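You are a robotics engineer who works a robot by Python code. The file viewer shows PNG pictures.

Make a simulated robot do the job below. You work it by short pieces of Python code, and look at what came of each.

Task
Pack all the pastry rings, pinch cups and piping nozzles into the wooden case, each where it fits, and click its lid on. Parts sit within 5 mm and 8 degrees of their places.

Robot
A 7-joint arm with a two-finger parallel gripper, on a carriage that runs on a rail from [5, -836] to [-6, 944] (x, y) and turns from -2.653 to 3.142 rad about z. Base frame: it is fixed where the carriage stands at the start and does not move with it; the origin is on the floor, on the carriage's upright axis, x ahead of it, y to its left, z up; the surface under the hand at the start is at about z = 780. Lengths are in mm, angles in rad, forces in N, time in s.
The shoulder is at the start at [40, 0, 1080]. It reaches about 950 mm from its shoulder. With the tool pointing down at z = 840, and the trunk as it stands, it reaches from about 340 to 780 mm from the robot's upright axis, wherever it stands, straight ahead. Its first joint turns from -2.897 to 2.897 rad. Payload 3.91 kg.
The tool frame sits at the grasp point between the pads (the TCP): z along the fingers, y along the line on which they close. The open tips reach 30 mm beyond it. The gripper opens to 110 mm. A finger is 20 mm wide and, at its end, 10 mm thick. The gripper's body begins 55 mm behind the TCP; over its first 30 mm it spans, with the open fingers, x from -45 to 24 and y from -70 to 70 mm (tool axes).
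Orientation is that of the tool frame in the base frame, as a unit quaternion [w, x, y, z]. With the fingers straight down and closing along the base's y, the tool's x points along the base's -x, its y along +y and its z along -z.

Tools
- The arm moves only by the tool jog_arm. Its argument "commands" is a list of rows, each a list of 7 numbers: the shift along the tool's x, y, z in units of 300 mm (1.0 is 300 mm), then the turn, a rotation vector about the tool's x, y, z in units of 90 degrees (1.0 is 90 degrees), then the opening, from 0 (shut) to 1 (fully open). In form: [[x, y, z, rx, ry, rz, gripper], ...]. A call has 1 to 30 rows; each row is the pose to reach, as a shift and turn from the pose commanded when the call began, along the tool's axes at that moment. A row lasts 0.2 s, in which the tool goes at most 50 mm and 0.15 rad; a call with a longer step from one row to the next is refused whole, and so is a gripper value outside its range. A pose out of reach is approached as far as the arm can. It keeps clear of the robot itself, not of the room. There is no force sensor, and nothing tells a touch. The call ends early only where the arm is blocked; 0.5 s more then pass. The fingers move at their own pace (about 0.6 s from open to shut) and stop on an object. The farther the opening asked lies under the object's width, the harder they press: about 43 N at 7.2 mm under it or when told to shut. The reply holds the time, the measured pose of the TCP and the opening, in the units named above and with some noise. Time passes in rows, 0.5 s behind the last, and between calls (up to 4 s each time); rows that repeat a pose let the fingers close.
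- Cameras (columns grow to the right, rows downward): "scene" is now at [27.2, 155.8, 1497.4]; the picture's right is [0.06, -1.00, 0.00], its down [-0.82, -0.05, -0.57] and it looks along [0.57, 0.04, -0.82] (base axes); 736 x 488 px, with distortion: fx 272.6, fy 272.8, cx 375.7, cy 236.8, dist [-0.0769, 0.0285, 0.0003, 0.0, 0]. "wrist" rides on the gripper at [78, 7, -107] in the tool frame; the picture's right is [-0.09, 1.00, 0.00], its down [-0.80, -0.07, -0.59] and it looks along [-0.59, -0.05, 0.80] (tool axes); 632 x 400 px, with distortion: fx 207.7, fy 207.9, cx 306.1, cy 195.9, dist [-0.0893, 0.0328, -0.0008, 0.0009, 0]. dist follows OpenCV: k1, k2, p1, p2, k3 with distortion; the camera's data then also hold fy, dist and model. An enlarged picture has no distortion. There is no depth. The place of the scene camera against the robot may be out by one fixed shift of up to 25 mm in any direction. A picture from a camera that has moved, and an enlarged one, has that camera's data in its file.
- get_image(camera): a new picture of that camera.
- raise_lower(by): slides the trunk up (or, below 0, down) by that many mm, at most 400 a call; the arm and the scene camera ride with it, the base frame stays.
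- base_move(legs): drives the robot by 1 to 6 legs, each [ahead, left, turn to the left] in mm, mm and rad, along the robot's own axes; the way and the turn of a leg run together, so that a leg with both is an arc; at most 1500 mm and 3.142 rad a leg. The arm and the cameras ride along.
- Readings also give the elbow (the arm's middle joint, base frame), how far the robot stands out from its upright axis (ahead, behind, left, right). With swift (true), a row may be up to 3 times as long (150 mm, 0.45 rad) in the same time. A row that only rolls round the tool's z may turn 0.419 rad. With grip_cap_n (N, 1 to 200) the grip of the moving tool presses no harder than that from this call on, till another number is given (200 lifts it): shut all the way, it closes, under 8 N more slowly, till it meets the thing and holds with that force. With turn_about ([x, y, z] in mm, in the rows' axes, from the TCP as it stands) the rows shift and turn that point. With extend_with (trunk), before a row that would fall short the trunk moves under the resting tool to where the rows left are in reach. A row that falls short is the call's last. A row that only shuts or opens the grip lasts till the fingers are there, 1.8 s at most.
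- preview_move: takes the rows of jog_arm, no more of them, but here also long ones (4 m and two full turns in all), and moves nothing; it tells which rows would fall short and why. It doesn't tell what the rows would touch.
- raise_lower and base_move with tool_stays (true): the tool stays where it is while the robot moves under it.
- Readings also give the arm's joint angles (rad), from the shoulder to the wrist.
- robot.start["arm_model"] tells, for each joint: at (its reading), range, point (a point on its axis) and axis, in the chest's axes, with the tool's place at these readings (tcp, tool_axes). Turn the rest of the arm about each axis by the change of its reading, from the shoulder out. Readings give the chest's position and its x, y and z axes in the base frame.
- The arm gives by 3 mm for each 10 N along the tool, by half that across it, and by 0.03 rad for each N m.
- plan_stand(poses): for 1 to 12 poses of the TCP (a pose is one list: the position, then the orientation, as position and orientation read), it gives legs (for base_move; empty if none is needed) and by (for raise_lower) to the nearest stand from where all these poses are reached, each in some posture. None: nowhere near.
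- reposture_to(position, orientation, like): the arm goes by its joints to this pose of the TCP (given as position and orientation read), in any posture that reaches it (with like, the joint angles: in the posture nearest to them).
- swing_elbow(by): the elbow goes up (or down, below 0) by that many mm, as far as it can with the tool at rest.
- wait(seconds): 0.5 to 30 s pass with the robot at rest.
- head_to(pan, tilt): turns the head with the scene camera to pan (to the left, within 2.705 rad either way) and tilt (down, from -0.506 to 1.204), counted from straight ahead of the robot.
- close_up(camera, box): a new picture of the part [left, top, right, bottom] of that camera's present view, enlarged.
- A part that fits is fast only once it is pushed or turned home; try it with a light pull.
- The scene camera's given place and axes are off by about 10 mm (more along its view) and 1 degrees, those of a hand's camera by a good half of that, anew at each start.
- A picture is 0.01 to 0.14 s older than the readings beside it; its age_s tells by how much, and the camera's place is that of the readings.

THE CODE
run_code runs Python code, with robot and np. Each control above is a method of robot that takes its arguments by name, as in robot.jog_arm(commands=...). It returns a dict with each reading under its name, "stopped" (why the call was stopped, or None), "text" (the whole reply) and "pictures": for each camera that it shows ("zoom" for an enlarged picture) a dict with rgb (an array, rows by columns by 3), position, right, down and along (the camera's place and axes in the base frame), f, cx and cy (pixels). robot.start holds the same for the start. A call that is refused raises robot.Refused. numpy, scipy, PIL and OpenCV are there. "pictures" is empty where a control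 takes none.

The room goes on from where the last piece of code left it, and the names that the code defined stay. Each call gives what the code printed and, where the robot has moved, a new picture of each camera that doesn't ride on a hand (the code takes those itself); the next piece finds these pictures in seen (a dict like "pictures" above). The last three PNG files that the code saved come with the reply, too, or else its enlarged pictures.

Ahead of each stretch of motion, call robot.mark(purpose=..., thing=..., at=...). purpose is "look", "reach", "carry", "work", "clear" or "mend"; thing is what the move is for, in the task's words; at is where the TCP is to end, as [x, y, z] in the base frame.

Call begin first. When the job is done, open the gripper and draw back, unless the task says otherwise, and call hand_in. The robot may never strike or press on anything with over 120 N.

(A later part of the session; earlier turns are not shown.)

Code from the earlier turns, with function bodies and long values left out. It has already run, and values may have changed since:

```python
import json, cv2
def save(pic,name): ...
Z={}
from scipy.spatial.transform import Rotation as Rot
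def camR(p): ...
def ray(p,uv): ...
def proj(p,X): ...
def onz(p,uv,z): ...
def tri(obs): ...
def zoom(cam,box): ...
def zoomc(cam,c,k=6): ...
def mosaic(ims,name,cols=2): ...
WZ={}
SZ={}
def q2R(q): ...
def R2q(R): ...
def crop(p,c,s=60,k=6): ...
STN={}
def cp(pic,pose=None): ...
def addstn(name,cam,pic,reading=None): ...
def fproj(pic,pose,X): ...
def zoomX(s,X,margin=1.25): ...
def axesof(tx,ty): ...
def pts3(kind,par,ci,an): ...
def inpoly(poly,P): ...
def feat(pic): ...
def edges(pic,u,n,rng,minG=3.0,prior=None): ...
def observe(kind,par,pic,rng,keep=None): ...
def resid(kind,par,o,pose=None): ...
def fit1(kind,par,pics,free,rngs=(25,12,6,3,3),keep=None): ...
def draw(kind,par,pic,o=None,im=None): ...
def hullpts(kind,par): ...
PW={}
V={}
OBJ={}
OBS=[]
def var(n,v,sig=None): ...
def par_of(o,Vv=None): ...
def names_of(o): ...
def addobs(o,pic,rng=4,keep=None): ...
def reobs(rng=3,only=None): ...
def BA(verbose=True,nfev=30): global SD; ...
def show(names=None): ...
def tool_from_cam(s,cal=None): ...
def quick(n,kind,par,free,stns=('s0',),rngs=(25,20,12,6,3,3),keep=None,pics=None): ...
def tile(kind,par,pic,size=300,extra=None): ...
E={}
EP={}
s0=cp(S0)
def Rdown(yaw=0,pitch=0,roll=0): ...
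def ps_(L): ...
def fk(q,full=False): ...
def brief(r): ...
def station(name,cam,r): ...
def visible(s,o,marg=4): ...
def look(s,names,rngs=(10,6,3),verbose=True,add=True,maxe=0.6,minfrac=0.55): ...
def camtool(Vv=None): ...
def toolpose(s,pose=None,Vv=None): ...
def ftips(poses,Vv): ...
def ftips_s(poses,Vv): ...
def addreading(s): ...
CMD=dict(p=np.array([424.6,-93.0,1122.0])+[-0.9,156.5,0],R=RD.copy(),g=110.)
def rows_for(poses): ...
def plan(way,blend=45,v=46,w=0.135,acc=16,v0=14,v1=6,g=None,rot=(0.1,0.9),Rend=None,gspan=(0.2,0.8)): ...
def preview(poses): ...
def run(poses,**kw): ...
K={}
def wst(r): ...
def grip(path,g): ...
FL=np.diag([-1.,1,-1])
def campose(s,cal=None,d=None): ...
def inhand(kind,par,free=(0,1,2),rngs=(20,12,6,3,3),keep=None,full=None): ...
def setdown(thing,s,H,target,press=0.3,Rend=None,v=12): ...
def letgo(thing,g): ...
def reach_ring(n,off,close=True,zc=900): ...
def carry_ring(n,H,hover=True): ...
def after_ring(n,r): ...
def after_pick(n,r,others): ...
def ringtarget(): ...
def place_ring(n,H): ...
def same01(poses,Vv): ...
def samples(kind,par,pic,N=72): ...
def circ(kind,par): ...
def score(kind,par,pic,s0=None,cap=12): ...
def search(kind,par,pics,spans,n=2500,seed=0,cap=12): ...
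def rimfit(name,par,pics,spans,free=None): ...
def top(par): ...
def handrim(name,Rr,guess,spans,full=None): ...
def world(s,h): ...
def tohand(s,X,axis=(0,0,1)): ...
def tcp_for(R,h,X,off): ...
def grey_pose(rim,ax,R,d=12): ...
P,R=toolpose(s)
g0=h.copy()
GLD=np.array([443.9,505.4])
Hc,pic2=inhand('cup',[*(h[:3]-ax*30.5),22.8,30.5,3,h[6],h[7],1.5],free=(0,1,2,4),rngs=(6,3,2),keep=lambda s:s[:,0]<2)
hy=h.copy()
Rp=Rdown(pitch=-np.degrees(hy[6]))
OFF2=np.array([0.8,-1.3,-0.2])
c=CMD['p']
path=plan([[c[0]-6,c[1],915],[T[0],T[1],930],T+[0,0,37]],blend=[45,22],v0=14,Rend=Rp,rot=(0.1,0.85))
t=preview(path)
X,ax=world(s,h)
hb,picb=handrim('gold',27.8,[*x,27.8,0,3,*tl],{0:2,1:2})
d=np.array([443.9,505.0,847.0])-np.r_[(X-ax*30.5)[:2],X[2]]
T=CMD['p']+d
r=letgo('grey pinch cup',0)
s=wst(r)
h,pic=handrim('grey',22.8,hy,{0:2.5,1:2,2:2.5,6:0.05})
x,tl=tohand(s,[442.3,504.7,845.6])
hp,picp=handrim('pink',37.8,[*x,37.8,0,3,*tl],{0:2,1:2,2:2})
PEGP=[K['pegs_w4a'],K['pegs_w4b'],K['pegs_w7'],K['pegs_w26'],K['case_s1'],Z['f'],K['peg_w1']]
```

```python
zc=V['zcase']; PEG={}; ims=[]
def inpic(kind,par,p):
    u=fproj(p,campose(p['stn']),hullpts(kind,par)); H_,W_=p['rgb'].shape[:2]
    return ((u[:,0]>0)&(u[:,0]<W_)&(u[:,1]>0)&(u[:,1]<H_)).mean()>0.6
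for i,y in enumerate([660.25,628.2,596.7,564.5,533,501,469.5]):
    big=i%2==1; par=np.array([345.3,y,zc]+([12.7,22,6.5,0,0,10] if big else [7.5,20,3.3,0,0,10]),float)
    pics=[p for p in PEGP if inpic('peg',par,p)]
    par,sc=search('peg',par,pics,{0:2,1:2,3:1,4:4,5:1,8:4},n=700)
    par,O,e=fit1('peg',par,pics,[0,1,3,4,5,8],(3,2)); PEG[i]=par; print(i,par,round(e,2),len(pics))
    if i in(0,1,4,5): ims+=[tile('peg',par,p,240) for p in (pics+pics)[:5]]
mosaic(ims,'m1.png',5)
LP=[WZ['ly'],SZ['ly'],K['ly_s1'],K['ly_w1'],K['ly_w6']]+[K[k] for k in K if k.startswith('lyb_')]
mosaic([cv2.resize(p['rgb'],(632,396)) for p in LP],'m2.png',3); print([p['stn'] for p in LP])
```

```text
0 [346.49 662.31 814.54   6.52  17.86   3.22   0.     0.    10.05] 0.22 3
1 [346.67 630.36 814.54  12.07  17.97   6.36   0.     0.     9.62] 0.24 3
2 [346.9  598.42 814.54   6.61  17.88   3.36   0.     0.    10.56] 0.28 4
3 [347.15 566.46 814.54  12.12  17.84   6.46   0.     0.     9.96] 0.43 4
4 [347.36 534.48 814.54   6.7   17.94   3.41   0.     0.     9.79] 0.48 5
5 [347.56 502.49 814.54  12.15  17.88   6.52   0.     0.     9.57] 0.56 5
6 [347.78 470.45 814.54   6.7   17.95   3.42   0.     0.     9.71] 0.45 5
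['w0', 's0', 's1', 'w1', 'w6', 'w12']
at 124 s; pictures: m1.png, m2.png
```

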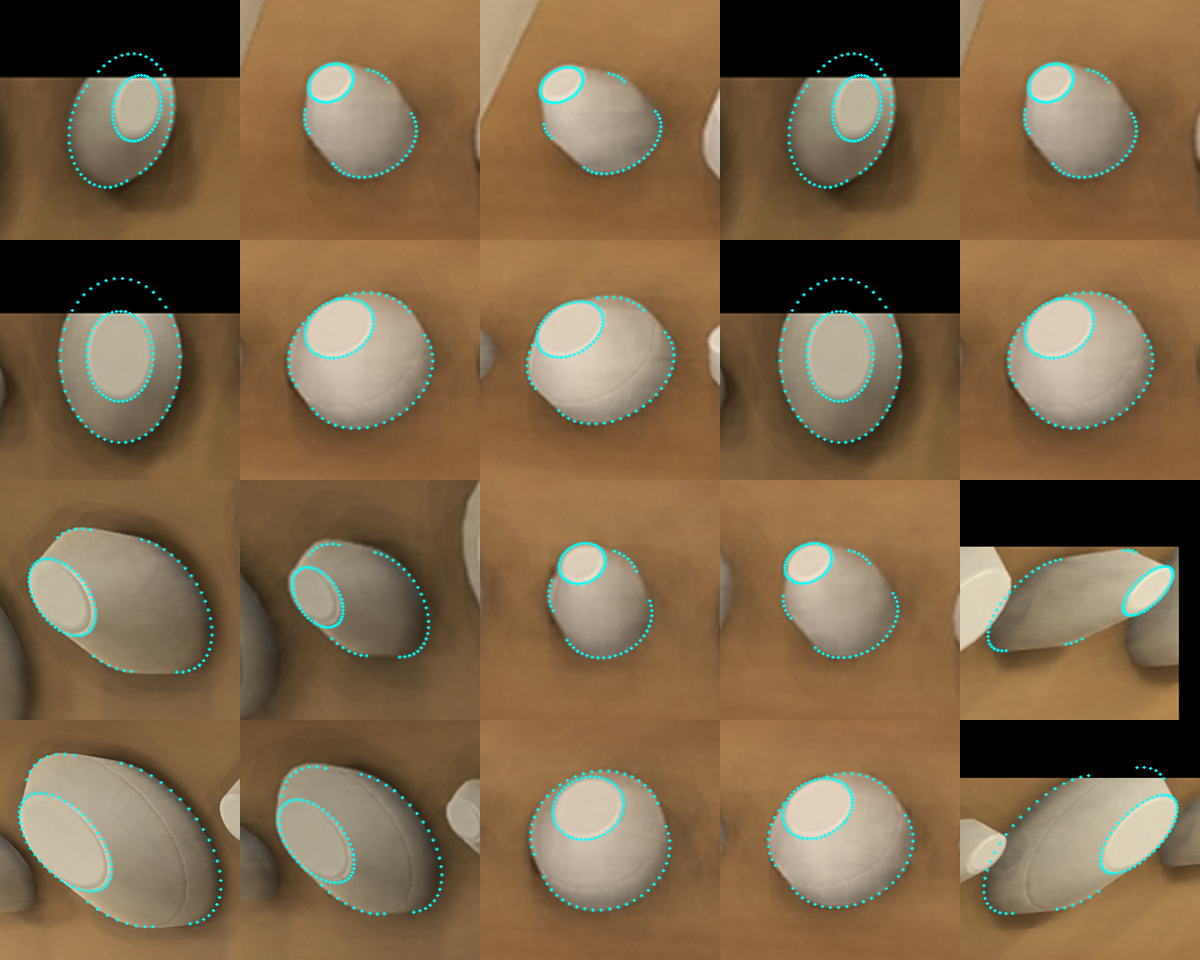

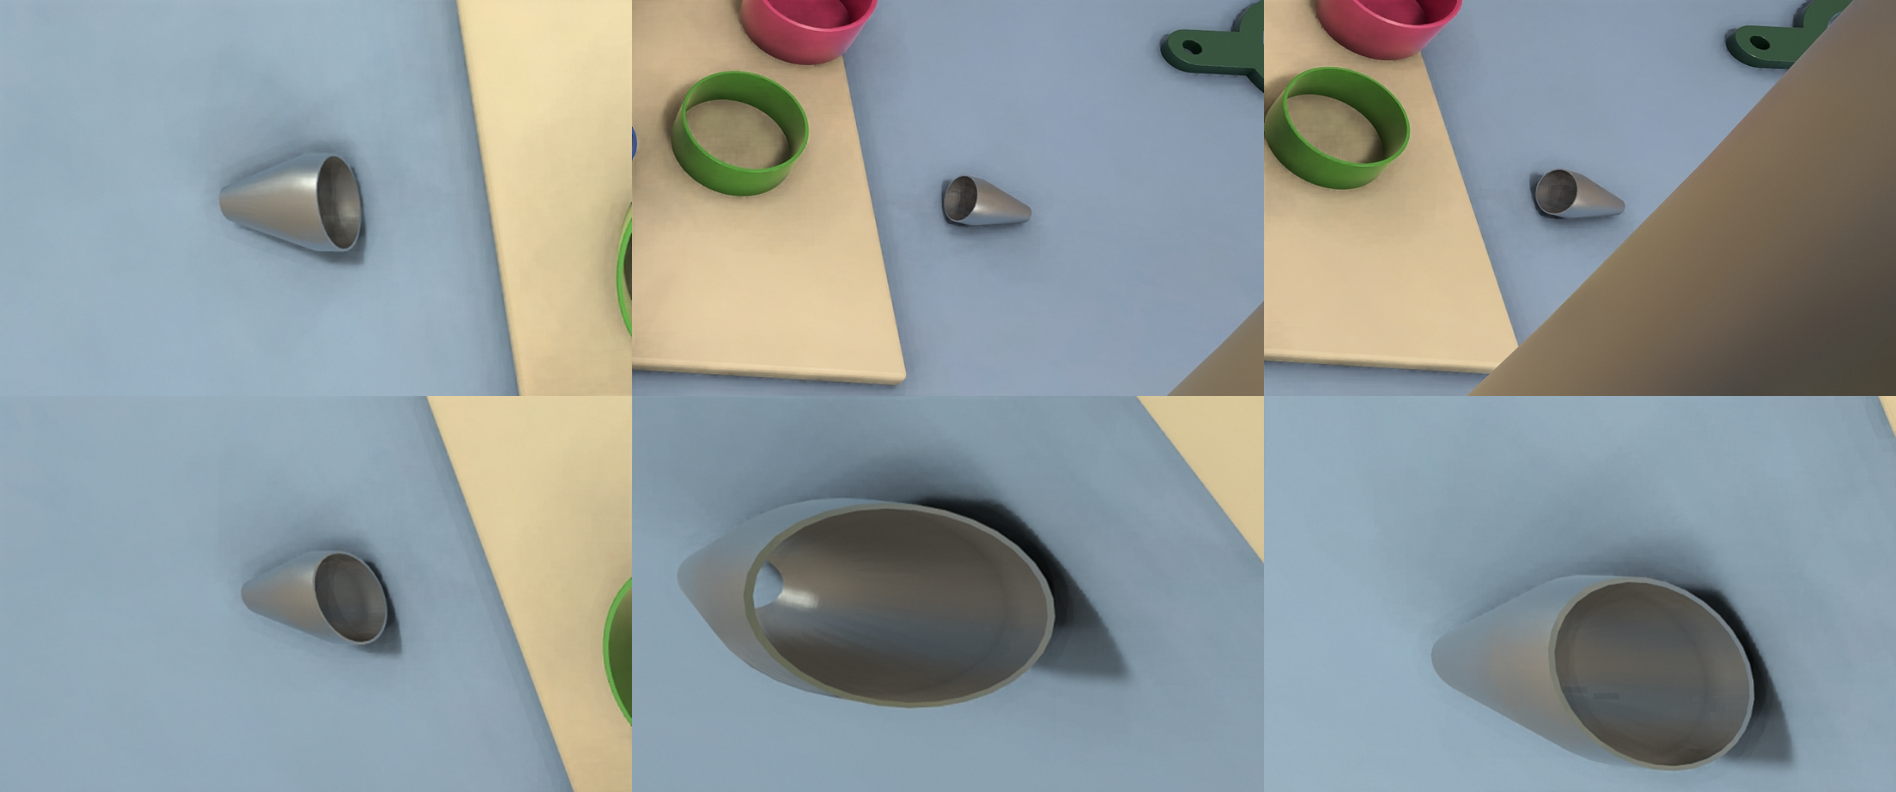

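```python
_circ4=circ
def circ(kind,par):
    if kind=='lying': return np.array([(par[3],0),(par[3]-0.05,par[8]),(par[5],par[4]),(par[3]-0.8,0)])
    return _circ4(kind,par)
_samples2=samples
def samples(kind,par,pic,N=72):
    s=_samples2(kind,par,pic,N)
    if kind=='lying':
        pose=campose(pic['stn']); ax=axesof(par[6],par[7])[:,2]
        if (pose[0]-par[:3])@ax<0:
            an=np.arange(N)*2*np.pi/N; u=fproj(pic,pose,pts3(kind,par,np.full(N,3),an)); t=np.roll(u,-1,0)-np.roll(u,1,0); n=np.c_[t[:,1],-t[:,0]]; n/=np.linalg.norm(n,axis=1,keepdims=True)
            s=np.vstack([s,np.c_[np.full(N,3),an,u,n]])
    return s
b,_=tri([(cp(LP[0]),(338,202)),(cp(LP[1]),(386,246)),(cp(LP[4]),(267,210))]); t,_=tri([(cp(LP[0]),(224,202)),(cp(LP[1]),(459,261))]); print(b,t)
a=(t-b)/np.linalg.norm(t-b); th=np.arccos(a[2]); tl=a[:2]/np.linalg.norm(a[:2])*th
LY=np.array([*b,15,44.3,5.3,*tl,8])
LY,sc=search('lying',LY,LP,{0:1.5,1:1.5,2:1.5,6:0.08,7:0.06,8:3},n=1000)
LY,O,e=fit1('lying',LY,LP,[0,1,2,3,4,5,6,7,8],(4,3,2)); ax=axesof(LY[6],LY[7])[:,2]; print(LY,e,'axis',ax.round(3),'tip',LY[:3]+ax*LY[4])
ims=[tile('lying',LY,p) for p in LP]
S3=station('s3','scene',r)
NZ={}
for n in['L1','L2','S1','S2','S3','S4']:
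    p=E[n].copy(); c=onz(cp(EP[n][0]),proj(dict(EP[n][0],**{k:v for k,v in s0.items() if k in('position','right','down','along')}),p[:3])[0],V['zmat'])[0]; p[:3]=c
    pics=[EP[n][0]]+[q for q in [WZ['nz'],WZ['fr'],PW['teal'],PW['blue']] if inpic('noz',p,q)]
    p,sc=search('noz',p,pics,{0:1,1:1,4:2,5:0.5},n=400)
    p,O,e=fit1('noz',p,pics,[0,1,3,4,5],(3,2)); NZ[n]=p; print(n,p,round(e,2),len(pics)); ims.append(tile('noz',p,pics[-1]))
mosaic(ims,'m1.png',6)
```

```text
[ 409.32 -193.74  796.52] [ 407.4  -234.86  787.22]
[ 410.17 -192.86  796.21   14.94   43.98    5.46   -0.08   -1.85   10.25] 0.2680708084163663 axis [-0.04 -0.96 -0.28] tip [ 408.36 -235.06  783.94]
L1 [345.08 254.35 793.3   14.97  44.49   4.8    0.     0.    10.  ] 0.35 2
L2 [290.3  193.22 793.3   14.9   43.76   4.39   0.     0.    10.  ] 0.05 1
S1 [358.29 208.7  793.3    9.67  32.3    2.87   0.     0.     8.  ] 0.43 2
S2 [299.47  18.46 793.3    9.58  31.63   2.43   0.     0.     8.  ] 0.1 1
S3 [479.    87.53 793.3    9.67  31.67   2.43   0.     0.     8.  ] 0.29 3
S4 [553.13  10.04 793.3    9.48  32.1    2.45   0.     0.     8.  ] 0.13 2
at 124 s; pictures: m1.png
```

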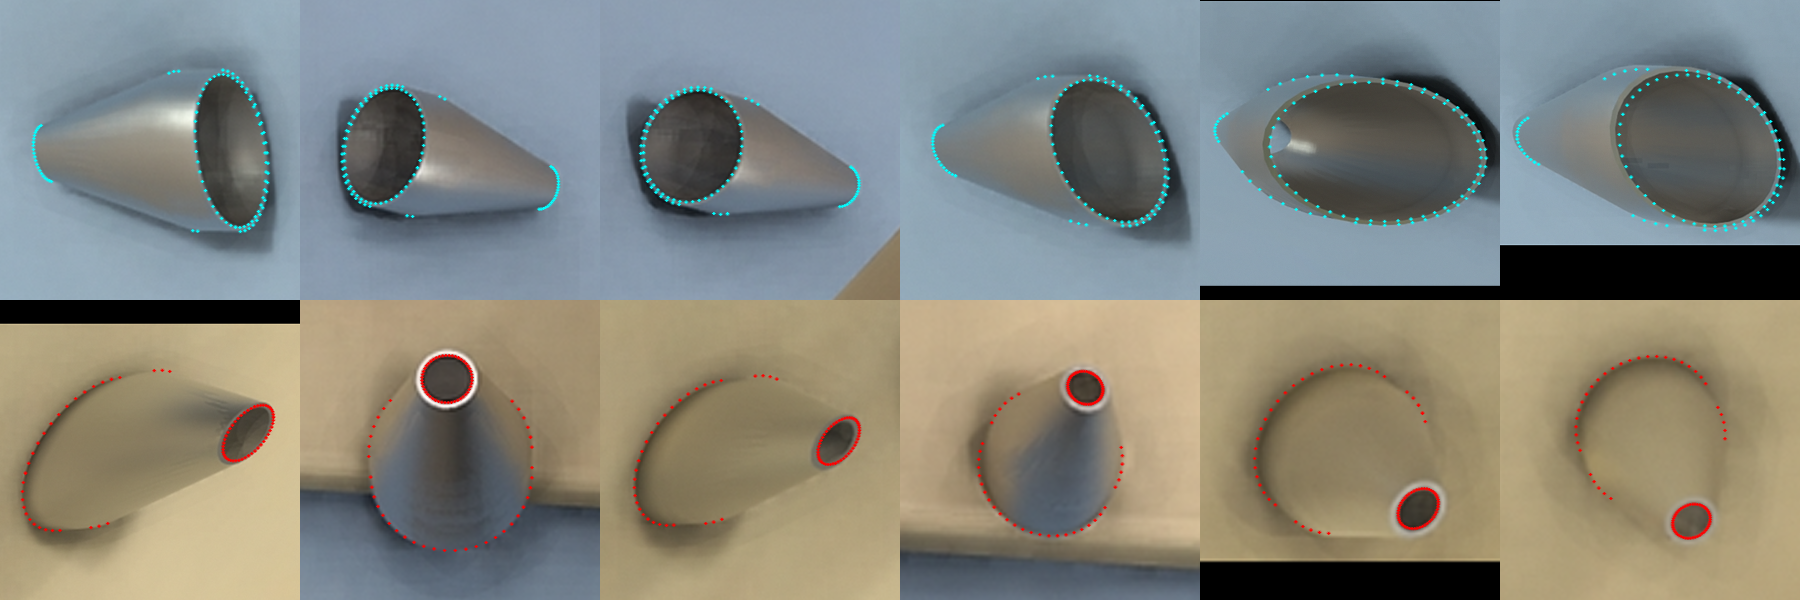

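```python
def lying_grasp(base,n,b=np.radians(53),uA=2.0,zA=0.5):
    u=np.array([0,0,1.])-n*n[2]; u/=np.linalg.norm(u)
    back=np.sin(b)*u+np.cos(b)*n; zt=-back
    xt=np.cos(b)*u-np.sin(b)*n      # camera side, up at the pick
    R=np.stack([xt,np.cross(zt,xt),zt],1)
    A=base+uA*u+zA*n; tip=A-10*xt
    return tip-30*zt,R,tip
nL=axesof(LY[6],LY[7])[:,2]; TL,RL,tip=lying_grasp(LY[:3],nL); print(TL,RL,'low corner z',(tip-10*RL[:,0])[2])
b=np.radians(53); RP=np.stack([[0,-np.cos(b),-np.sin(b)],[-1,0,0],[0,np.sin(b),-np.cos(b)]],1); print(np.linalg.det(RP),RP@RL.T@nL)
base_in_tool=RL.T@(LY[:3]-TL); TP=PEG[5][:3]-RP@base_in_tool; print(base_in_tool,TP)
c=CMD['p']; zt=CMD['R'][:,2]
path=plan([c-zt*22+[0,0,30],[TL[0],TL[1]-20,900],TL+[0,-6,40]],blend=[28,40],v0=8,v1=5,Rend=RL,rot=(0.08,0.88),g=44,gspan=(0.3,0.31)); preview(path)
def coarse(path,k): return [path[i] for i in list(range(k-1,len(path)-1,k))+[len(path)-1]]
for sg in(1,-1):
    seq=coarse(path,3)+[(TL,RL,44),(TL+[0,0,80],RL,44)]
    for u in np.arange(1,9)/8:
        seq.append(((1-u)*(TL+[0,0,100])+u*(TP+[0,0,60]),RL@Rot.from_rotvec([0,0,sg*np.pi*u]).as_matrix(),44))
    seq.append((TP,RP,44)); print(sg); preview(seq)
R90=Rdown(90)
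for n in NZ:
    print(n,end=' '); preview([(c+[0,0,60],CMD['R'],0),(np.array([400,300,900.]),Rdown(45),0),(np.array([*NZ[n][:2],900]),R90,0),(np.array([*NZ[n][:2],825]),R90,0)])
```

```text
[ 408.84 -223.88  807.95] [[ 0.03  1.    0.03]
 [ 0.6  -0.04  0.8 ]
 [ 0.8  -0.   -0.6 ]] low corner z 781.9781689850221
1.0 [-0. -0.  1.]
[ 9.2  0.  31.9] [347.56 482.55 841.08]
24 rows: every row is in reach
1
19 rows: would fall short: row 14 (row 14: joint 4 at its end (1 is at the shoulder); short by 44.0 mm and 2.862 rad; another posture of the arm reaches the last pose; with extend_with the robot looks for a place from which the rows are in reach)
-1
19 rows: every row is in reach
L1 4 rows: every row is in reach
L2 4 rows: would fall short: row 3, 4 (row 3: joint 4 at its end (1 is at the shoulder); short by 36.0 mm and 0.192 rad; the last pose is in reach with the trunk moved by -200.0 mm; with extend_with the robot looks for a place from which the rows are in reach)
S1 4 rows: every row is in reach
S2 4 rows: every row is in reach
S3 4 rows: every row is in reach
S4 4 rows: every row is in reach
at 124 s; pictures: scene
```

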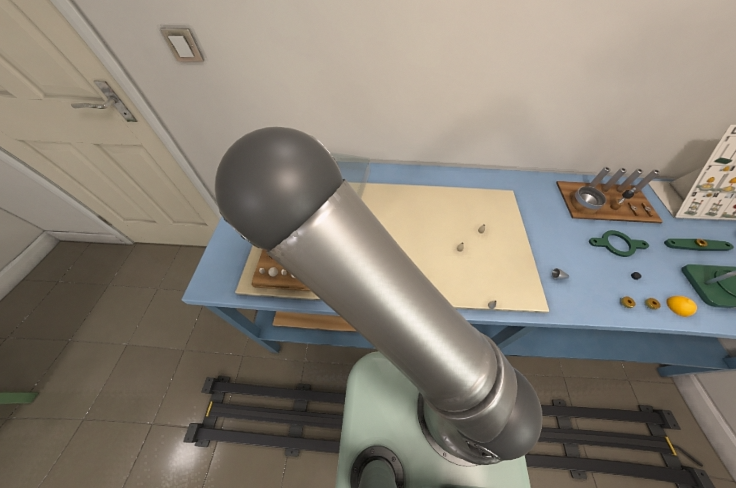

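```python
robot.mark(purpose='reach',thing='lying large piping nozzle',at=list(map(float,TL)))
r=run(path); s=wst(r)
P,R=toolpose(s); print('off',P-CMD['p'],r['elbow'])
def hand_fit(kind,g,s,spans,free,n=800,extra=None):
    STN['tool']['full']=dict(STN[s]['full'],stn='tool'); pic=zoomX('tool',hullpts(kind,g),1.7)
    q,sc=search(kind,g,[pic],spans,n=n); q,O,e=fit1(kind,q,[pic],free,(3,2,2)); print(kind,q,'score',round(sc,1),'e',round(e,2),'frac',round(O[0]['frac'],2))
    return q,pic
x,tl=tohand(s,LY[:3],nL); g=LY.copy(); g[:3]=x; g[6:8]=tl; print(g)
h,pic=hand_fit('lying',g,s,{0:2.5,1:2.5,2:2.5,6:0.04,7:0.04},[0,1,2,6,7]); print(world(s,h))
mosaic([draw('lying',h,pic),STN[s]['full']],'m1.png')
```

```text
t 129.3 rows 24 cmd [ 408.84 -229.88  847.95] err [ 0.76 -2.32  0.05] rot [-2.6  -1.18  1.14] grip 44.0 stopped None q [1.026, 1.199, 0.073, 1.105, 0.433, 1.637, 0.483] chest z 1079.7
off [ 1.98 -0.54  0.62] [231.2, -157.0, 1181.1]
[ 19.4   -2.2  -61.42  14.94  43.98   5.46   0.93  -0.    10.25]
lying [ 17.8   -1.17 -61.52  14.94  43.98   5.46   0.92  -0.    10.25] score 11.6 e 0.15 frac 0.89
(array([ 411.24, -191.86,  797.43]), array([-0.04, -0.96, -0.27]))
at 129 s; pictures: scene, m1.png
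```

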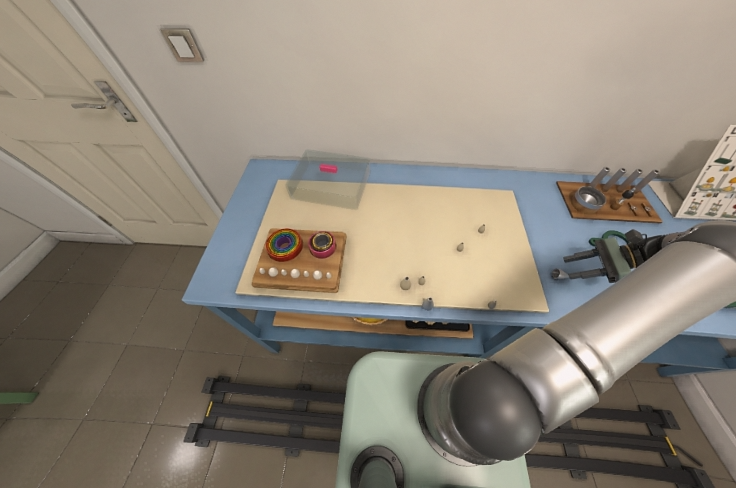

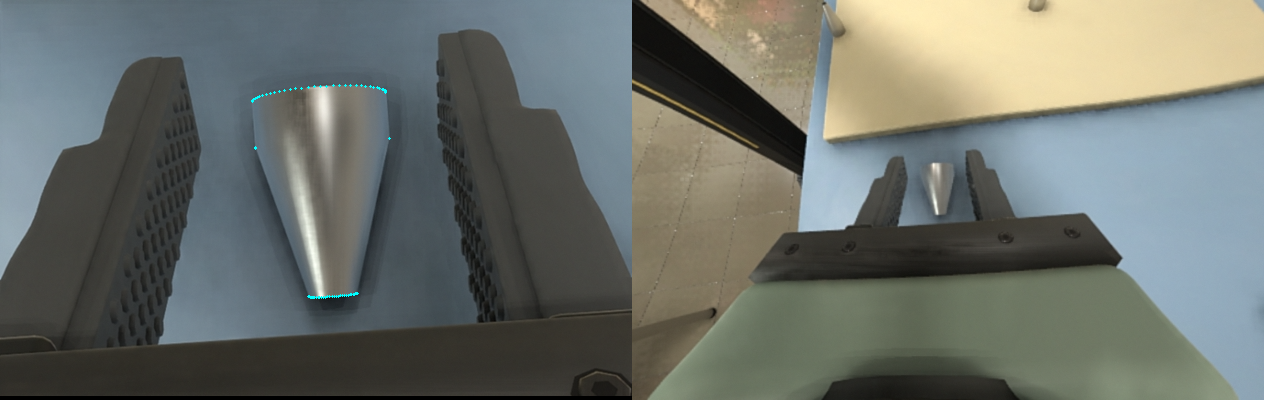

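```python
X,nn=world(s,h); X=X-[0,0,0.4]; TL2,RL2,_=lying_grasp(X,nL); T=TL2-(P-CMD['p']); print(T-CMD['p'])
robot.mark(purpose='reach',thing='lying large piping nozzle',at=list(map(float,T)))
r=run(plan([T+[0,0,14],T],blend=10,v=12,v0=5,v1=3))
r=run(grip([],0),grip_cap_n=16); s=wst(r)
g=h.copy(); g[:3]=FL@base_in_tool
h,pic=hand_fit('lying',g,s,{0:2.5,1:1.5,2:2.5,6:0.06,7:0.04},[0,1,2,6,7]); print(world(s,h),'wanted',g[:3])
mosaic([draw('lying',h,pic),zoomc('scene',(575,272),6)],'m1.png')
```

```text
[ -0.91   7.54 -39.8 ]
t 130.4 rows 4 cmd [ 407.93 -222.34  808.15] err [ 0.07  1.14 -0.05] rot [ 1.2  -1.26  1.11] grip 44.0 stopped None q [1.019, 1.262, 0.072, 1.101, 0.433, 1.583, 0.459] chest z 1079.6
t 132.1 rows 1 cmd [ 407.93 -222.34  808.15] err [ 0.07 -0.96  0.45] rot [-1.98 -1.83  2.38] grip 29.9 stopped None q [1.021, 1.262, 0.072, 1.098, 0.433, 1.585, 0.459] chest z 1079.6
lying [ -9.44  -0.04 -31.58  14.94  43.98   5.46   0.92  -0.01  10.25] score 11.5 e 0.12 frac 0.84
(array([ 410.64, -192.18,  797.96]), array([-0.04, -0.96, -0.28])) wanted [ -9.2   0.  -31.9]
at 132 s; pictures: scene, m1.png
```

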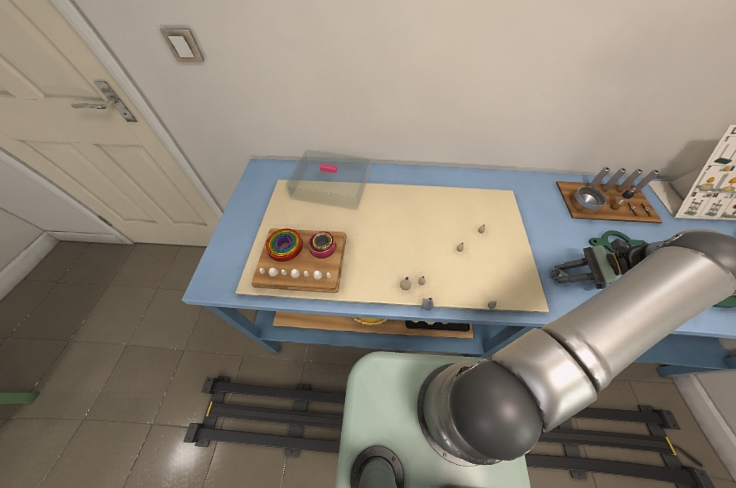

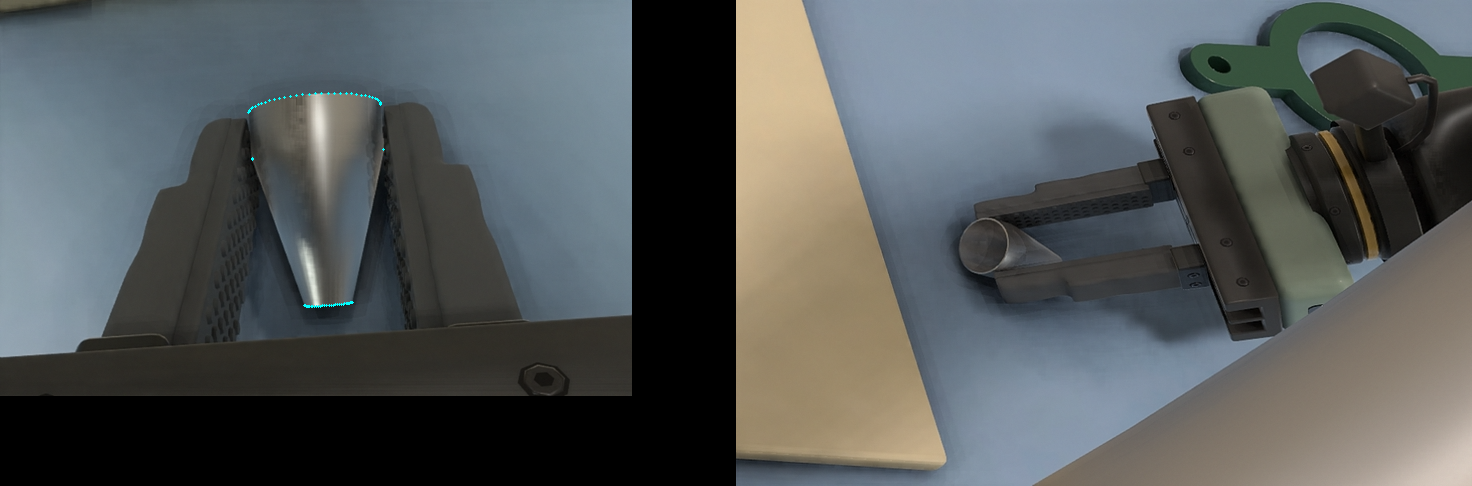

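```python
hL=h.copy(); R_0=CMD['R'].copy()
a_tool=FL@axesof(hL[6],hL[7])[:,2]
Rr=R_0@Rot.from_rotvec([0,0,-np.pi]).as_matrix()
def align(a,b):
    v=np.cross(a,b); return Rot.from_rotvec(v/np.linalg.norm(v)*np.arctan2(np.linalg.norm(v),a@b)).as_matrix()
RP2=align(RP@a_tool,np.array([0,0,1.]))@RP
dv=Rot.from_matrix(RP2@Rr.T).as_rotvec(); print(dv)
Rf=lambda u:Rot.from_rotvec(dv*u).as_matrix()@R_0@Rot.from_rotvec([0,0,-np.pi*u]).as_matrix()
T=tcp_for(RP2,hL,PEG[5][:3],np.array([0.5,-0.8,0])); c=CMD['p']; print(T)
robot.mark(purpose='carry',thing='large piping nozzle',at=list(map(float,T)))
path=plan([[c[0],c[1],905],[T[0]+25,T[1]-260,920],[T[0],T[1],915],T+[0,0,27]],blend=[55,100,30],v0=8,v1=4,w=0.145,Rend=Rf,rot=(0.07,0.93)); print(len(path))
mx=max(np.linalg.norm(Rot.from_matrix(a[1]@b[1].T).as_rotvec()) for a,b in zip(path[:-1],path[1:])); print(mx)
t=preview(path if len(path)<=30 else coarse(path,2))
for p,R,g in path: print(p,(R@a_tool).round(2))
```

```text
[-0.01 -0.    0.04]
[346.89 483.8  841.12]
29
0.14132559482379833
29 rows: every row is in reach
[ 407.93 -222.34  823.55] [-0.05 -0.96 -0.28]
[ 407.92 -222.2   853.79] [-0.05 -0.96 -0.28]
[ 407.08 -211.91  882.52] [-0.01 -0.96 -0.28]
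[ 404.84 -184.17  900.66] [ 0.07 -0.96 -0.27]
[ 401.7  -145.28  907.5 ] [ 0.18 -0.95 -0.25]
[ 398.9  -110.6   908.76] [ 0.29 -0.93 -0.22]
[396.36 -79.1  909.82] [ 0.39 -0.9  -0.18]
[393.98 -49.73 910.8 ] [ 0.48 -0.87 -0.13]
[391.73 -21.85 911.74] [ 0.57 -0.82 -0.06]
[389.57   4.95 912.64] [ 0.64 -0.77  0.01]
[387.47  30.97 913.52] [ 0.7  -0.71  0.08]
[385.41  56.45 914.37] [ 0.74 -0.65  0.17]
[383.38  81.58 915.21] [ 0.77 -0.58  0.25]
[381.34 106.53 915.99] [ 0.79 -0.51  0.34]
[379.29 131.45 916.69] [ 0.78 -0.45  0.43]
[377.2  156.49 917.3 ] [ 0.77 -0.38  0.52]
[375.05 181.81 917.81] [ 0.73 -0.31  0.61]
[372.84 207.61 918.21] [ 0.68 -0.25  0.69]
[370.52 234.08 918.49] [ 0.62 -0.19  0.76]
[368.07 261.5  918.61] [ 0.55 -0.14  0.83]
[365.44 290.23 918.52] [ 0.46 -0.1   0.88]
[362.56 320.8  918.13] [ 0.37 -0.06  0.93]
[359.36 354.07 917.49] [ 0.26 -0.03  0.96]
[355.75 391.61 916.77] [ 0.16 -0.01  0.99]
[351.79 432.82 915.98] [ 0.06 -0.    1.  ]
[348.64 465.61 911.38] [-0. -0.  1.]
[347.01 482.57 894.04] [-0. -0.  1.]
[346.89 483.8  876.58] [-0. -0.  1.]
[346.89 483.8  868.12] [-0. -0.  1.]
at 132 s; pictures: scene
```

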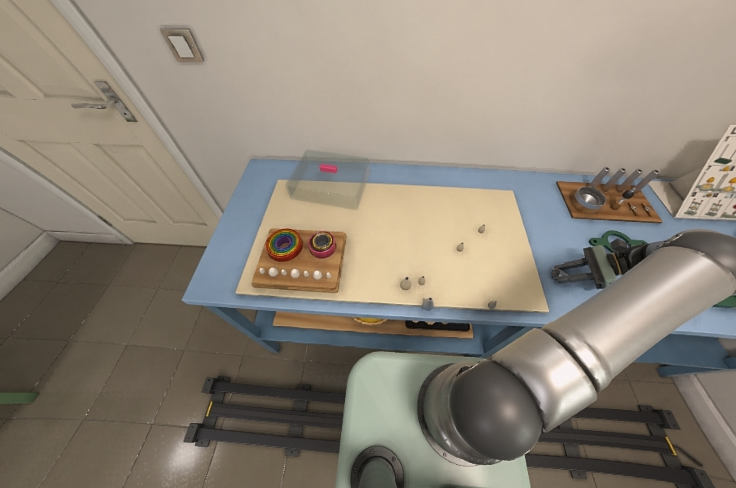

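```python
r=run(path); s=wst(r); P,R=toolpose(s); print('off',P-CMD['p'],r['elbow'])
h,pic=hand_fit('lying',hL,s,{0:1.5,1:1,2:1.5,6:0.06,7:0.03},[0,1,2,6,7]); X,ax=world(s,h); print(X,ax)
for i in range(7):
    big=i%2==1; p=PEG[i]
    OBJ[f'peg{i}']=dict(kind='peg',par=[var(f'peg{i}.x',p[0],0.3),var(f'peg{i}.y',p[1],0.3),'zcase',12.12 if big else 6.67,17.9,6.45 if big else 3.38,0,0,9.8])
o=look(s,['peg6','peg5','pink2','red2'],rngs=(10,6,3),maxe=1.5,minfrac=0.25,add=False)
zz=zoomc('wrist',(305,130),3.5); zz['stn']=s
im=zz['rgb'].copy()
for k in('peg6','peg5'): im=draw('peg',par_of(k),zz,im=im)
mosaic([draw('lying',h,pic),im,STN[s]['full'],zoomc('scene',(330,270),6)],'m1.png')
```

```text
t 138.5 rows 29 cmd [346.89 483.8  868.12] err [ 0.11 -0.1  -0.92] rot [ 2.07 -0.94  1.91] grip 29.9 stopped None q [0.459, 1.197, 1.059, 2.337, 0.136, -0.187, -1.642] chest z 1081.8
off [ 1.69 -1.97 -1.26] [375.2, 26.3, 1206.0]
lying [ -9.38  -0.07 -31.8   14.94  43.98   5.46   0.92  -0.01  10.25] score 10.6 e 0.13 frac 0.84
[348.7  501.6  840.23] [-0. -0.  1.]
w45 peg6 shift [ 0.46 -1.15] e 0.88 frac 0.79 
w45 peg5 shift [ 0.29 -0.95] e 1.57 frac 0.51 
w45 pink2 shift [-0.83 -2.9 ] e 0.74 frac 0.51 
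w45 red2 shift [-1.7  -3.26] e 0.34 frac 0.34
at 139 s; pictures: scene, m1.png
```

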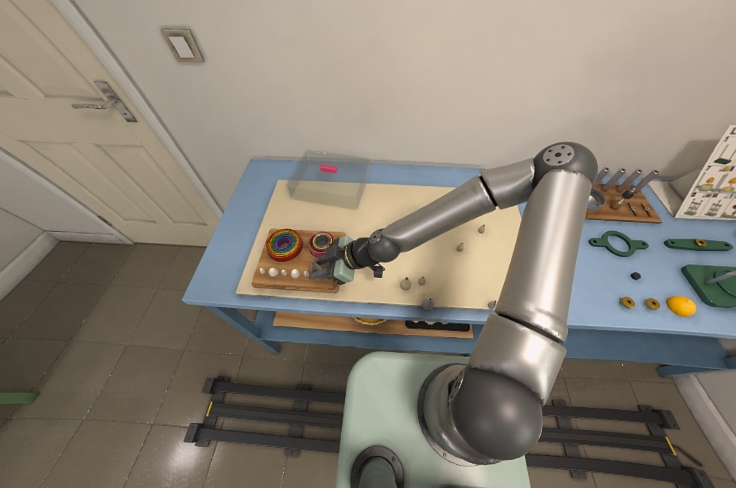

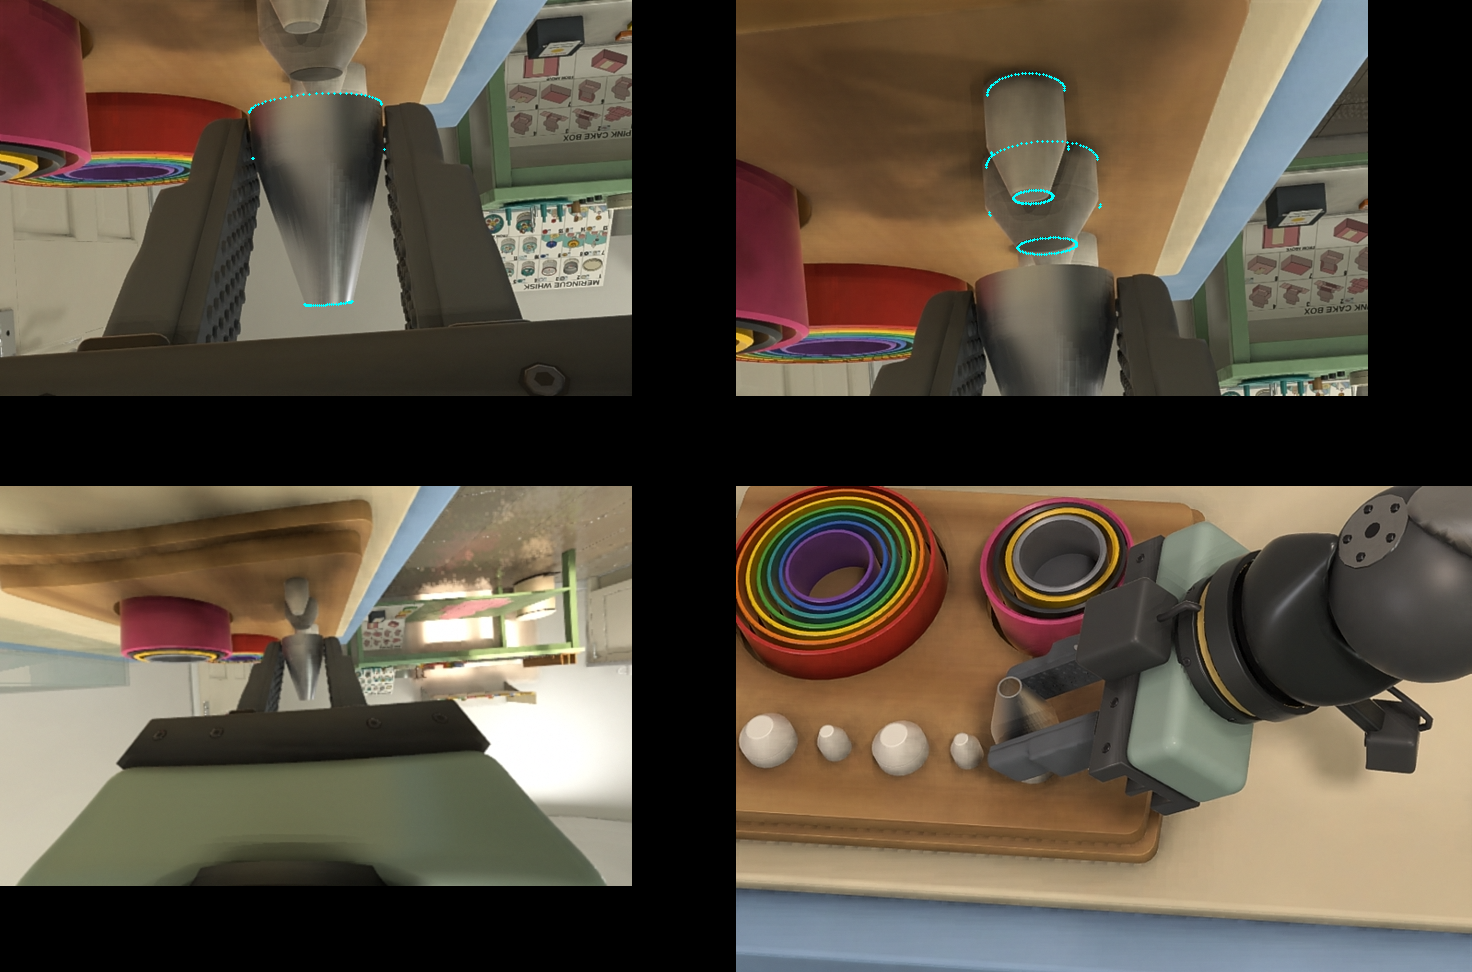

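```python
for k,(par,pic) in o.items():
    ob=observe(OBJ[k]['kind'],par,pic,3); ob['o']=k; ob['keep']=None; OBS.append(ob)
BA(False); reobs(3,[s]); BA(False); show(['peg5','peg6','pink2','red2']); P,R=toolpose(s); X,ax=world(s,h); print('off',P-CMD['p'],STN[s]['d'],'nozzle from peg',X-par_of('peg5')[:3])
d=par_of('peg5')[:3]+[0,0,1.0]-X; assert np.linalg.norm(d[:2])<2.5
T=CMD['p']+d*[0.7,0.7,1]
robot.mark(purpose='carry',thing='large piping nozzle',at=list(map(float,T)))
r=run(plan([[T[0],T[1],CMD['p'][2]-3],T],blend=2,v=9,v0=4,v1=3))
r=letgo('large piping nozzle',40); s=wst(r)
o=look(s,['peg6','pink2','red2'],rngs=(10,6,3),maxe=1.5,minfrac=0.25); BA(False)
h2,pic=hand_fit('lying',h,s,{0:2.5,1:2,2:2.5,6:0.06,7:0.03},[0,1,2,6,7]); X,ax=world(s,h2); print(X-par_of('peg5')[:3],ax,'off',toolpose(s)[0]-CMD['p'])
mosaic([draw('lying',h2,pic),zoomc('scene',(330,270),6)],'m1.png')
```

```text
peg5 [347.44 502.63 814.55  12.12  17.9    6.45   0.     0.     9.8 ] [('w45', 0.67, 55)]
peg6 [347.89 470.32 814.55   6.67  17.9    3.38   0.     0.     9.8 ] [('w45', 0.84, 87)]
pink2 [442.62 504.44 803.24  37.9   41.94   3.     0.     0.     1.5 ] [('w27', 0.34, 118), ('w45', 1.0, 81)]
red2 [437.91 620.56 803.24  51.79  31.28   2.08   0.     0.  ] [('w36', 0.55, 78), ('w37', 0.32, 47), ('w41', 0.37, 70), ('w42', 0.44, 67), ('w45', 0.14, 24)]
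off [ 1.28 -1.17 -1.14] [-0.51  0.75  0.01  0.42 -0.6  -0.42] nozzle from peg [ 0.87 -0.22 25.81]
t 139.8 rows 4 cmd [346.28 483.95 843.3 ] err [ 0.62 -1.15  1.3 ] rot [-3.    0.32  2.53] grip 29.0 stopped None q [0.443, 1.255, 1.018, 2.32, 0.098, -0.211, -1.66] chest z 1081.8
t 140.2 rows 1 cmd [346.28 483.95 843.3 ] err [ 0.72 -1.45  1.2 ] rot [0.8  0.32 2.54] grip 40.2 stopped None q [0.445, 1.257, 1.018, 2.32, 0.096, -0.211, -1.66] chest z 1081.8
w46 peg6 shift [-0.06  1.21] e 0.4 frac 0.68 
w46 pink2 shift [12.5  19.79] e 0.87 frac 0.55 
w46 red2 shift [0.44 0.58] e 0.53 frac 0.15 REJECTED
lying [ -9.71  -0.25 -34.1   14.94  43.98   5.46   0.92  -0.    10.25] score 8.8 e 0.22 frac 0.65
[ 0.33  0.3  -0.15] [-0.  0.  1.] off [ 1.15 -2.29 -0.43]
at 140 s; pictures: scene, m1.png
```

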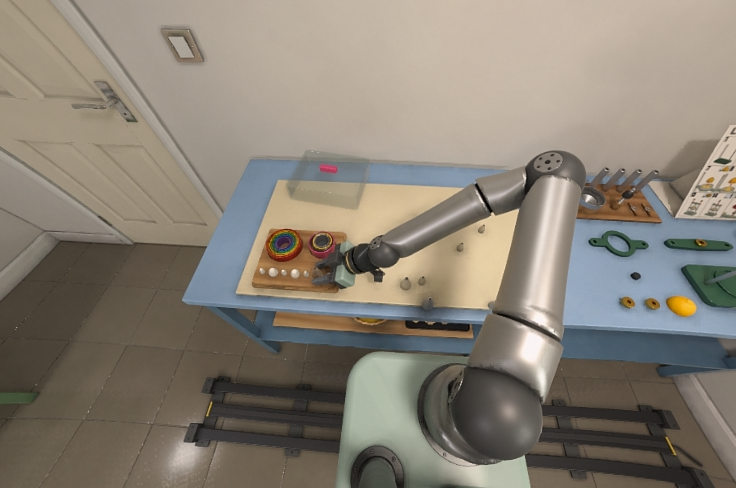

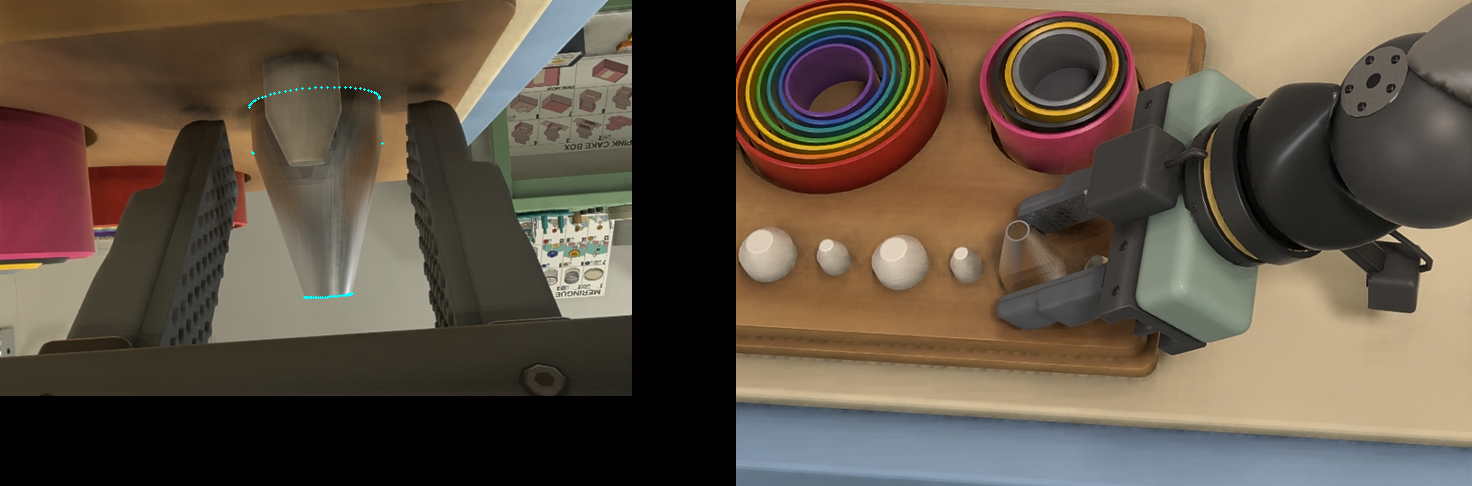

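```python
OBS[:]=[ob for ob in OBS if not(ob['pic']['stn']=='w46' and ob['o']=='pink2')]; BA(False)
R90=Rdown(90); OFFN=np.array([0.8,-0.8,0.0])
def reach_noz(n,first=None,rot=(0.1,0.8)):
    p=NZ[n]; big=n[0]=='L'; T=np.array([p[0],p[1],V['zmat']+2.4+30])-OFFN; c=CMD['p']
    robot.mark(purpose='reach',thing=('large' if big else 'small')+' piping nozzle',at=list(map(float,T)))
    path=plan([first if first is not None else [c[0],c[1],918],[T[0],T[1],905],T],blend=[30,32],v0=8,v1=3,Rend=R90,rot=rot,g=43 if big else 32,gspan=(0.2,0.201))
    t=preview(path); assert 'every row' in t
    r=run(path)
    assert abs(r['grip_width']-path[-1][2])<2
    r=run(grip([],0)); s=wst(r)
    g=p.copy(); g[:3]=[0,0,-32.4]; g[3:6]=(14.94,44,4.5) if big else (9.65,31.8,2.45); g[8]=10.2 if big else 7.5
    h,pic=hand_fit('noz',g,s,{0:2.5,1:1,2:2},[0,1,2]); print('world',world(s,h)[0],'off',toolpose(s)[0]-CMD['p'])
    return h,pic,s
c=CMD['p']
h,pic,s=reach_noz('S3',first=[c[0],c[1]-10,925],rot=(0.1,0.85))
mosaic([draw('noz',h,pic),STN[s]['full']],'m1.png')
```

```text
17 rows: every row is in reach
t 144.0 rows 17 cmd [478.2   88.33 825.91] err [-0.4  -1.13  0.49] rot [4.24 4.24 2.83] grip 33.9 stopped None q [0.363, 0.709, 0.243, 2.053, -0.379, 0.428, -1.401] chest z 1080.4
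t 145.7 rows 1 cmd [478.2   88.33 825.91] err [-1.   -0.53 -0.81] rot [4.24 4.24 2.83] grip 19.1 stopped None q [0.361, 0.71, 0.243, 2.053, -0.379, 0.426, -1.4] chest z 1080.4
noz [  0.31  -0.14 -30.94   9.65  31.8    2.45   0.     0.     7.5 ] score 9.6 e 0.33 frac 0.43
world [478.88  87.26 794.  ] off [ 0.63 -1.51 -0.98]
at 146 s; pictures: scene, m1.png
```

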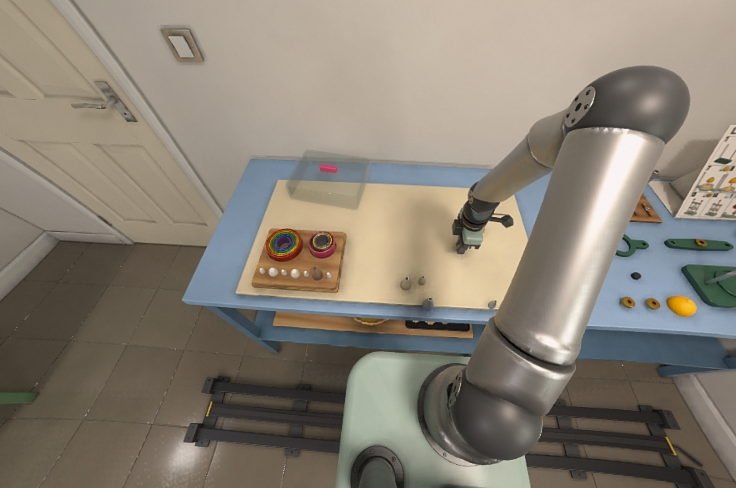

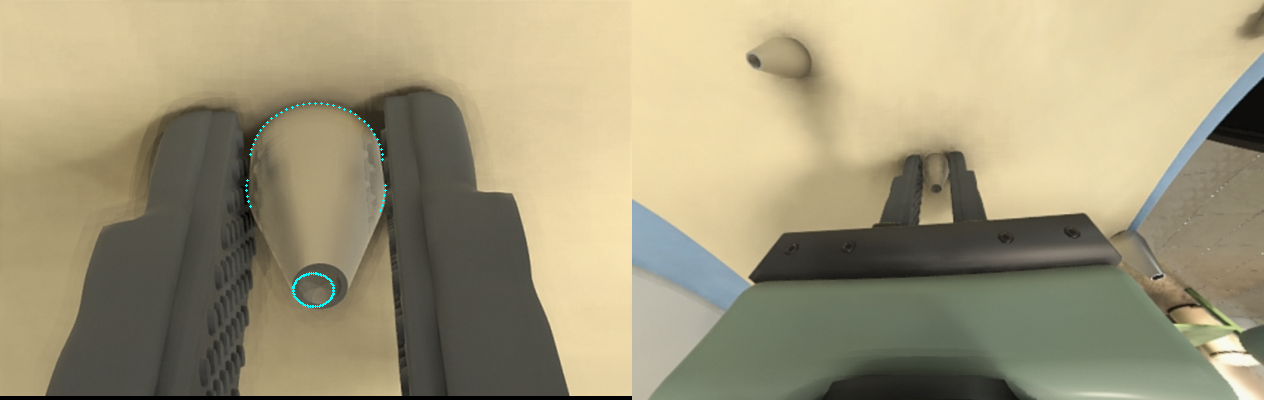

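```python
_samples3=samples
def samples(kind,par,pic,N=72):
    s=_samples3(kind,par,pic,N)
    if kind=='noz':
        pose=campose(pic['stn']); an=np.arange(N)*2*np.pi/N; u=fproj(pic,pose,pts3(kind,par,np.full(N,2),an)); t=np.roll(u,-1,0)-np.roll(u,1,0); n=np.c_[t[:,1],-t[:,0]]; n/=np.linalg.norm(n,axis=1,keepdims=True)
        s=np.vstack([s[::1],np.c_[np.full(N,2),an,u,n][::2]])
    return s
h,pic=hand_fit('noz',h,s,{0:1,1:0.6,2:1.5,5:0.4,6:0.04,7:0.04},[0,1,2,5,6,7]); im0=draw('noz',h,pic)
OFFP=np.array([0.9,-1.2,0.0]); FILLED={5}
def place_noz(n,i,h,hover=True):
    big=n[0]=='L'; name=('large' if big else 'small')+' piping nozzle'; tg=par_of(f'peg{i}')[:3]+[0,0,0.5]
    h=h.copy(); h[2]=np.clip(h[2],-33.5,-31.3)
    T=tcp_for(R90,h,tg,OFFP); c=CMD['p']
    robot.mark(purpose='carry',thing=name,at=list(map(float,T)))
    path=plan([[c[0],c[1],918],[T[0],T[1],922],T+[0,0,24]],blend=[50,26],v0=8,v1=5 if hover else 10)
    if not hover: path+=[(T+[0,0,z],R90,0) for z in(15,8,3,0)]
    t=preview(path); assert 'every row' in t
    r=run(path); s=wst(r); bare=[f'peg{k}' for k in range(7) if k not in FILLED and k>i]
    o=look(s,bare+['red2'],rngs=(8,5,3),maxe=1.2,minfrac=0.3,verbose=False); BA(False)
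    P,R=toolpose(s); X,ax=world(s,h); print('seen',list(o),'off',P-CMD['p'],'nozzle from peg',X-par_of(f'peg{i}')[:3])
    d=tg-X
    if np.linalg.norm(d[:2])>2.6: mosaic([STN[s]['full'],zoomc('wrist',(305,160),4)],'m1.png'); raise RuntimeError('check line-up')
    if hover:
        T=CMD['p']+d*[0.7,0.7,1]; robot.mark(purpose='carry',thing=name,at=list(map(float,T)))
        r=run(plan([[T[0],T[1],CMD['p'][2]-3],T],blend=2,v=9,v0=4,v1=3))
    r=letgo(name,39 if big else 30); s=wst(r); FILLED.add(i)
    o=look(s,bare+['red2'],rngs=(8,5,3),maxe=1.2,minfrac=0.3,verbose=False); BA(False)
    h2,pic=hand_fit('noz',h,s,{0:2.5,1:2,2:2.5,6:0.03,7:0.03},[0,1,2,6,7]); X,ax=world(s,h2); print('placed: from peg',X-par_of(f'peg{i}')[:3],'axis',ax,'off',toolpose(s)[0]-CMD['p'])
    return draw('noz',h2,pic),s
im1,s=place_noz('S3',0,h)
mosaic([im0,im1,STN[s]['full']],'m1.png')
```

```text
noz [  1.47  -0.44 -32.66   9.65  31.8    2.59  -0.01   0.03   7.5 ] score 10.9 e 0.36 frac 0.61
19 rows: every row is in reach
t 150.0 rows 19 cmd [345.15 662.04 871.93] err [-0.05 -1.34  1.07] rot [-0.    0.   -2.83] grip 19.3 stopped None q [-0.796, 0.873, 0.346, 1.513, -0.363, 0.819, -0.293] chest z 1080.4
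seen ['peg1', 'peg2', 'red2'] off [ 1.23 -1.04 -0.15] nozzle from peg [ 0.33  0.19 24.26]
t 151.1 rows 3 cmd [344.92 661.9  848.09] err [ 1.38 -1.    0.01] rot [ 5.66  0.   -2.83] grip 19.3 stopped None q [-0.803, 0.911, 0.333, 1.515, -0.375, 0.775, -0.286] chest z 1080.4
t 151.7 rows 1 cmd [344.92 661.9  848.09] err [-0.12 -0.6   1.01] rot [-0.  0.  0.] grip 30.2 stopped None q [-0.806, 0.913, 0.332, 1.513, -0.375, 0.778, -0.283] chest z 1080.4
noz [  3.45  -1.15 -34.23   9.65  31.8    2.59  -0.01   0.01   7.5 ] score 9.8 e 0.27 frac 0.63
placed: from peg [ 0.3   1.02 -0.99] axis [-0.01 -0.01  1.  ] off [ 0.7  -2.01  0.05]
at 152 s; pictures: scene, m1.png
```

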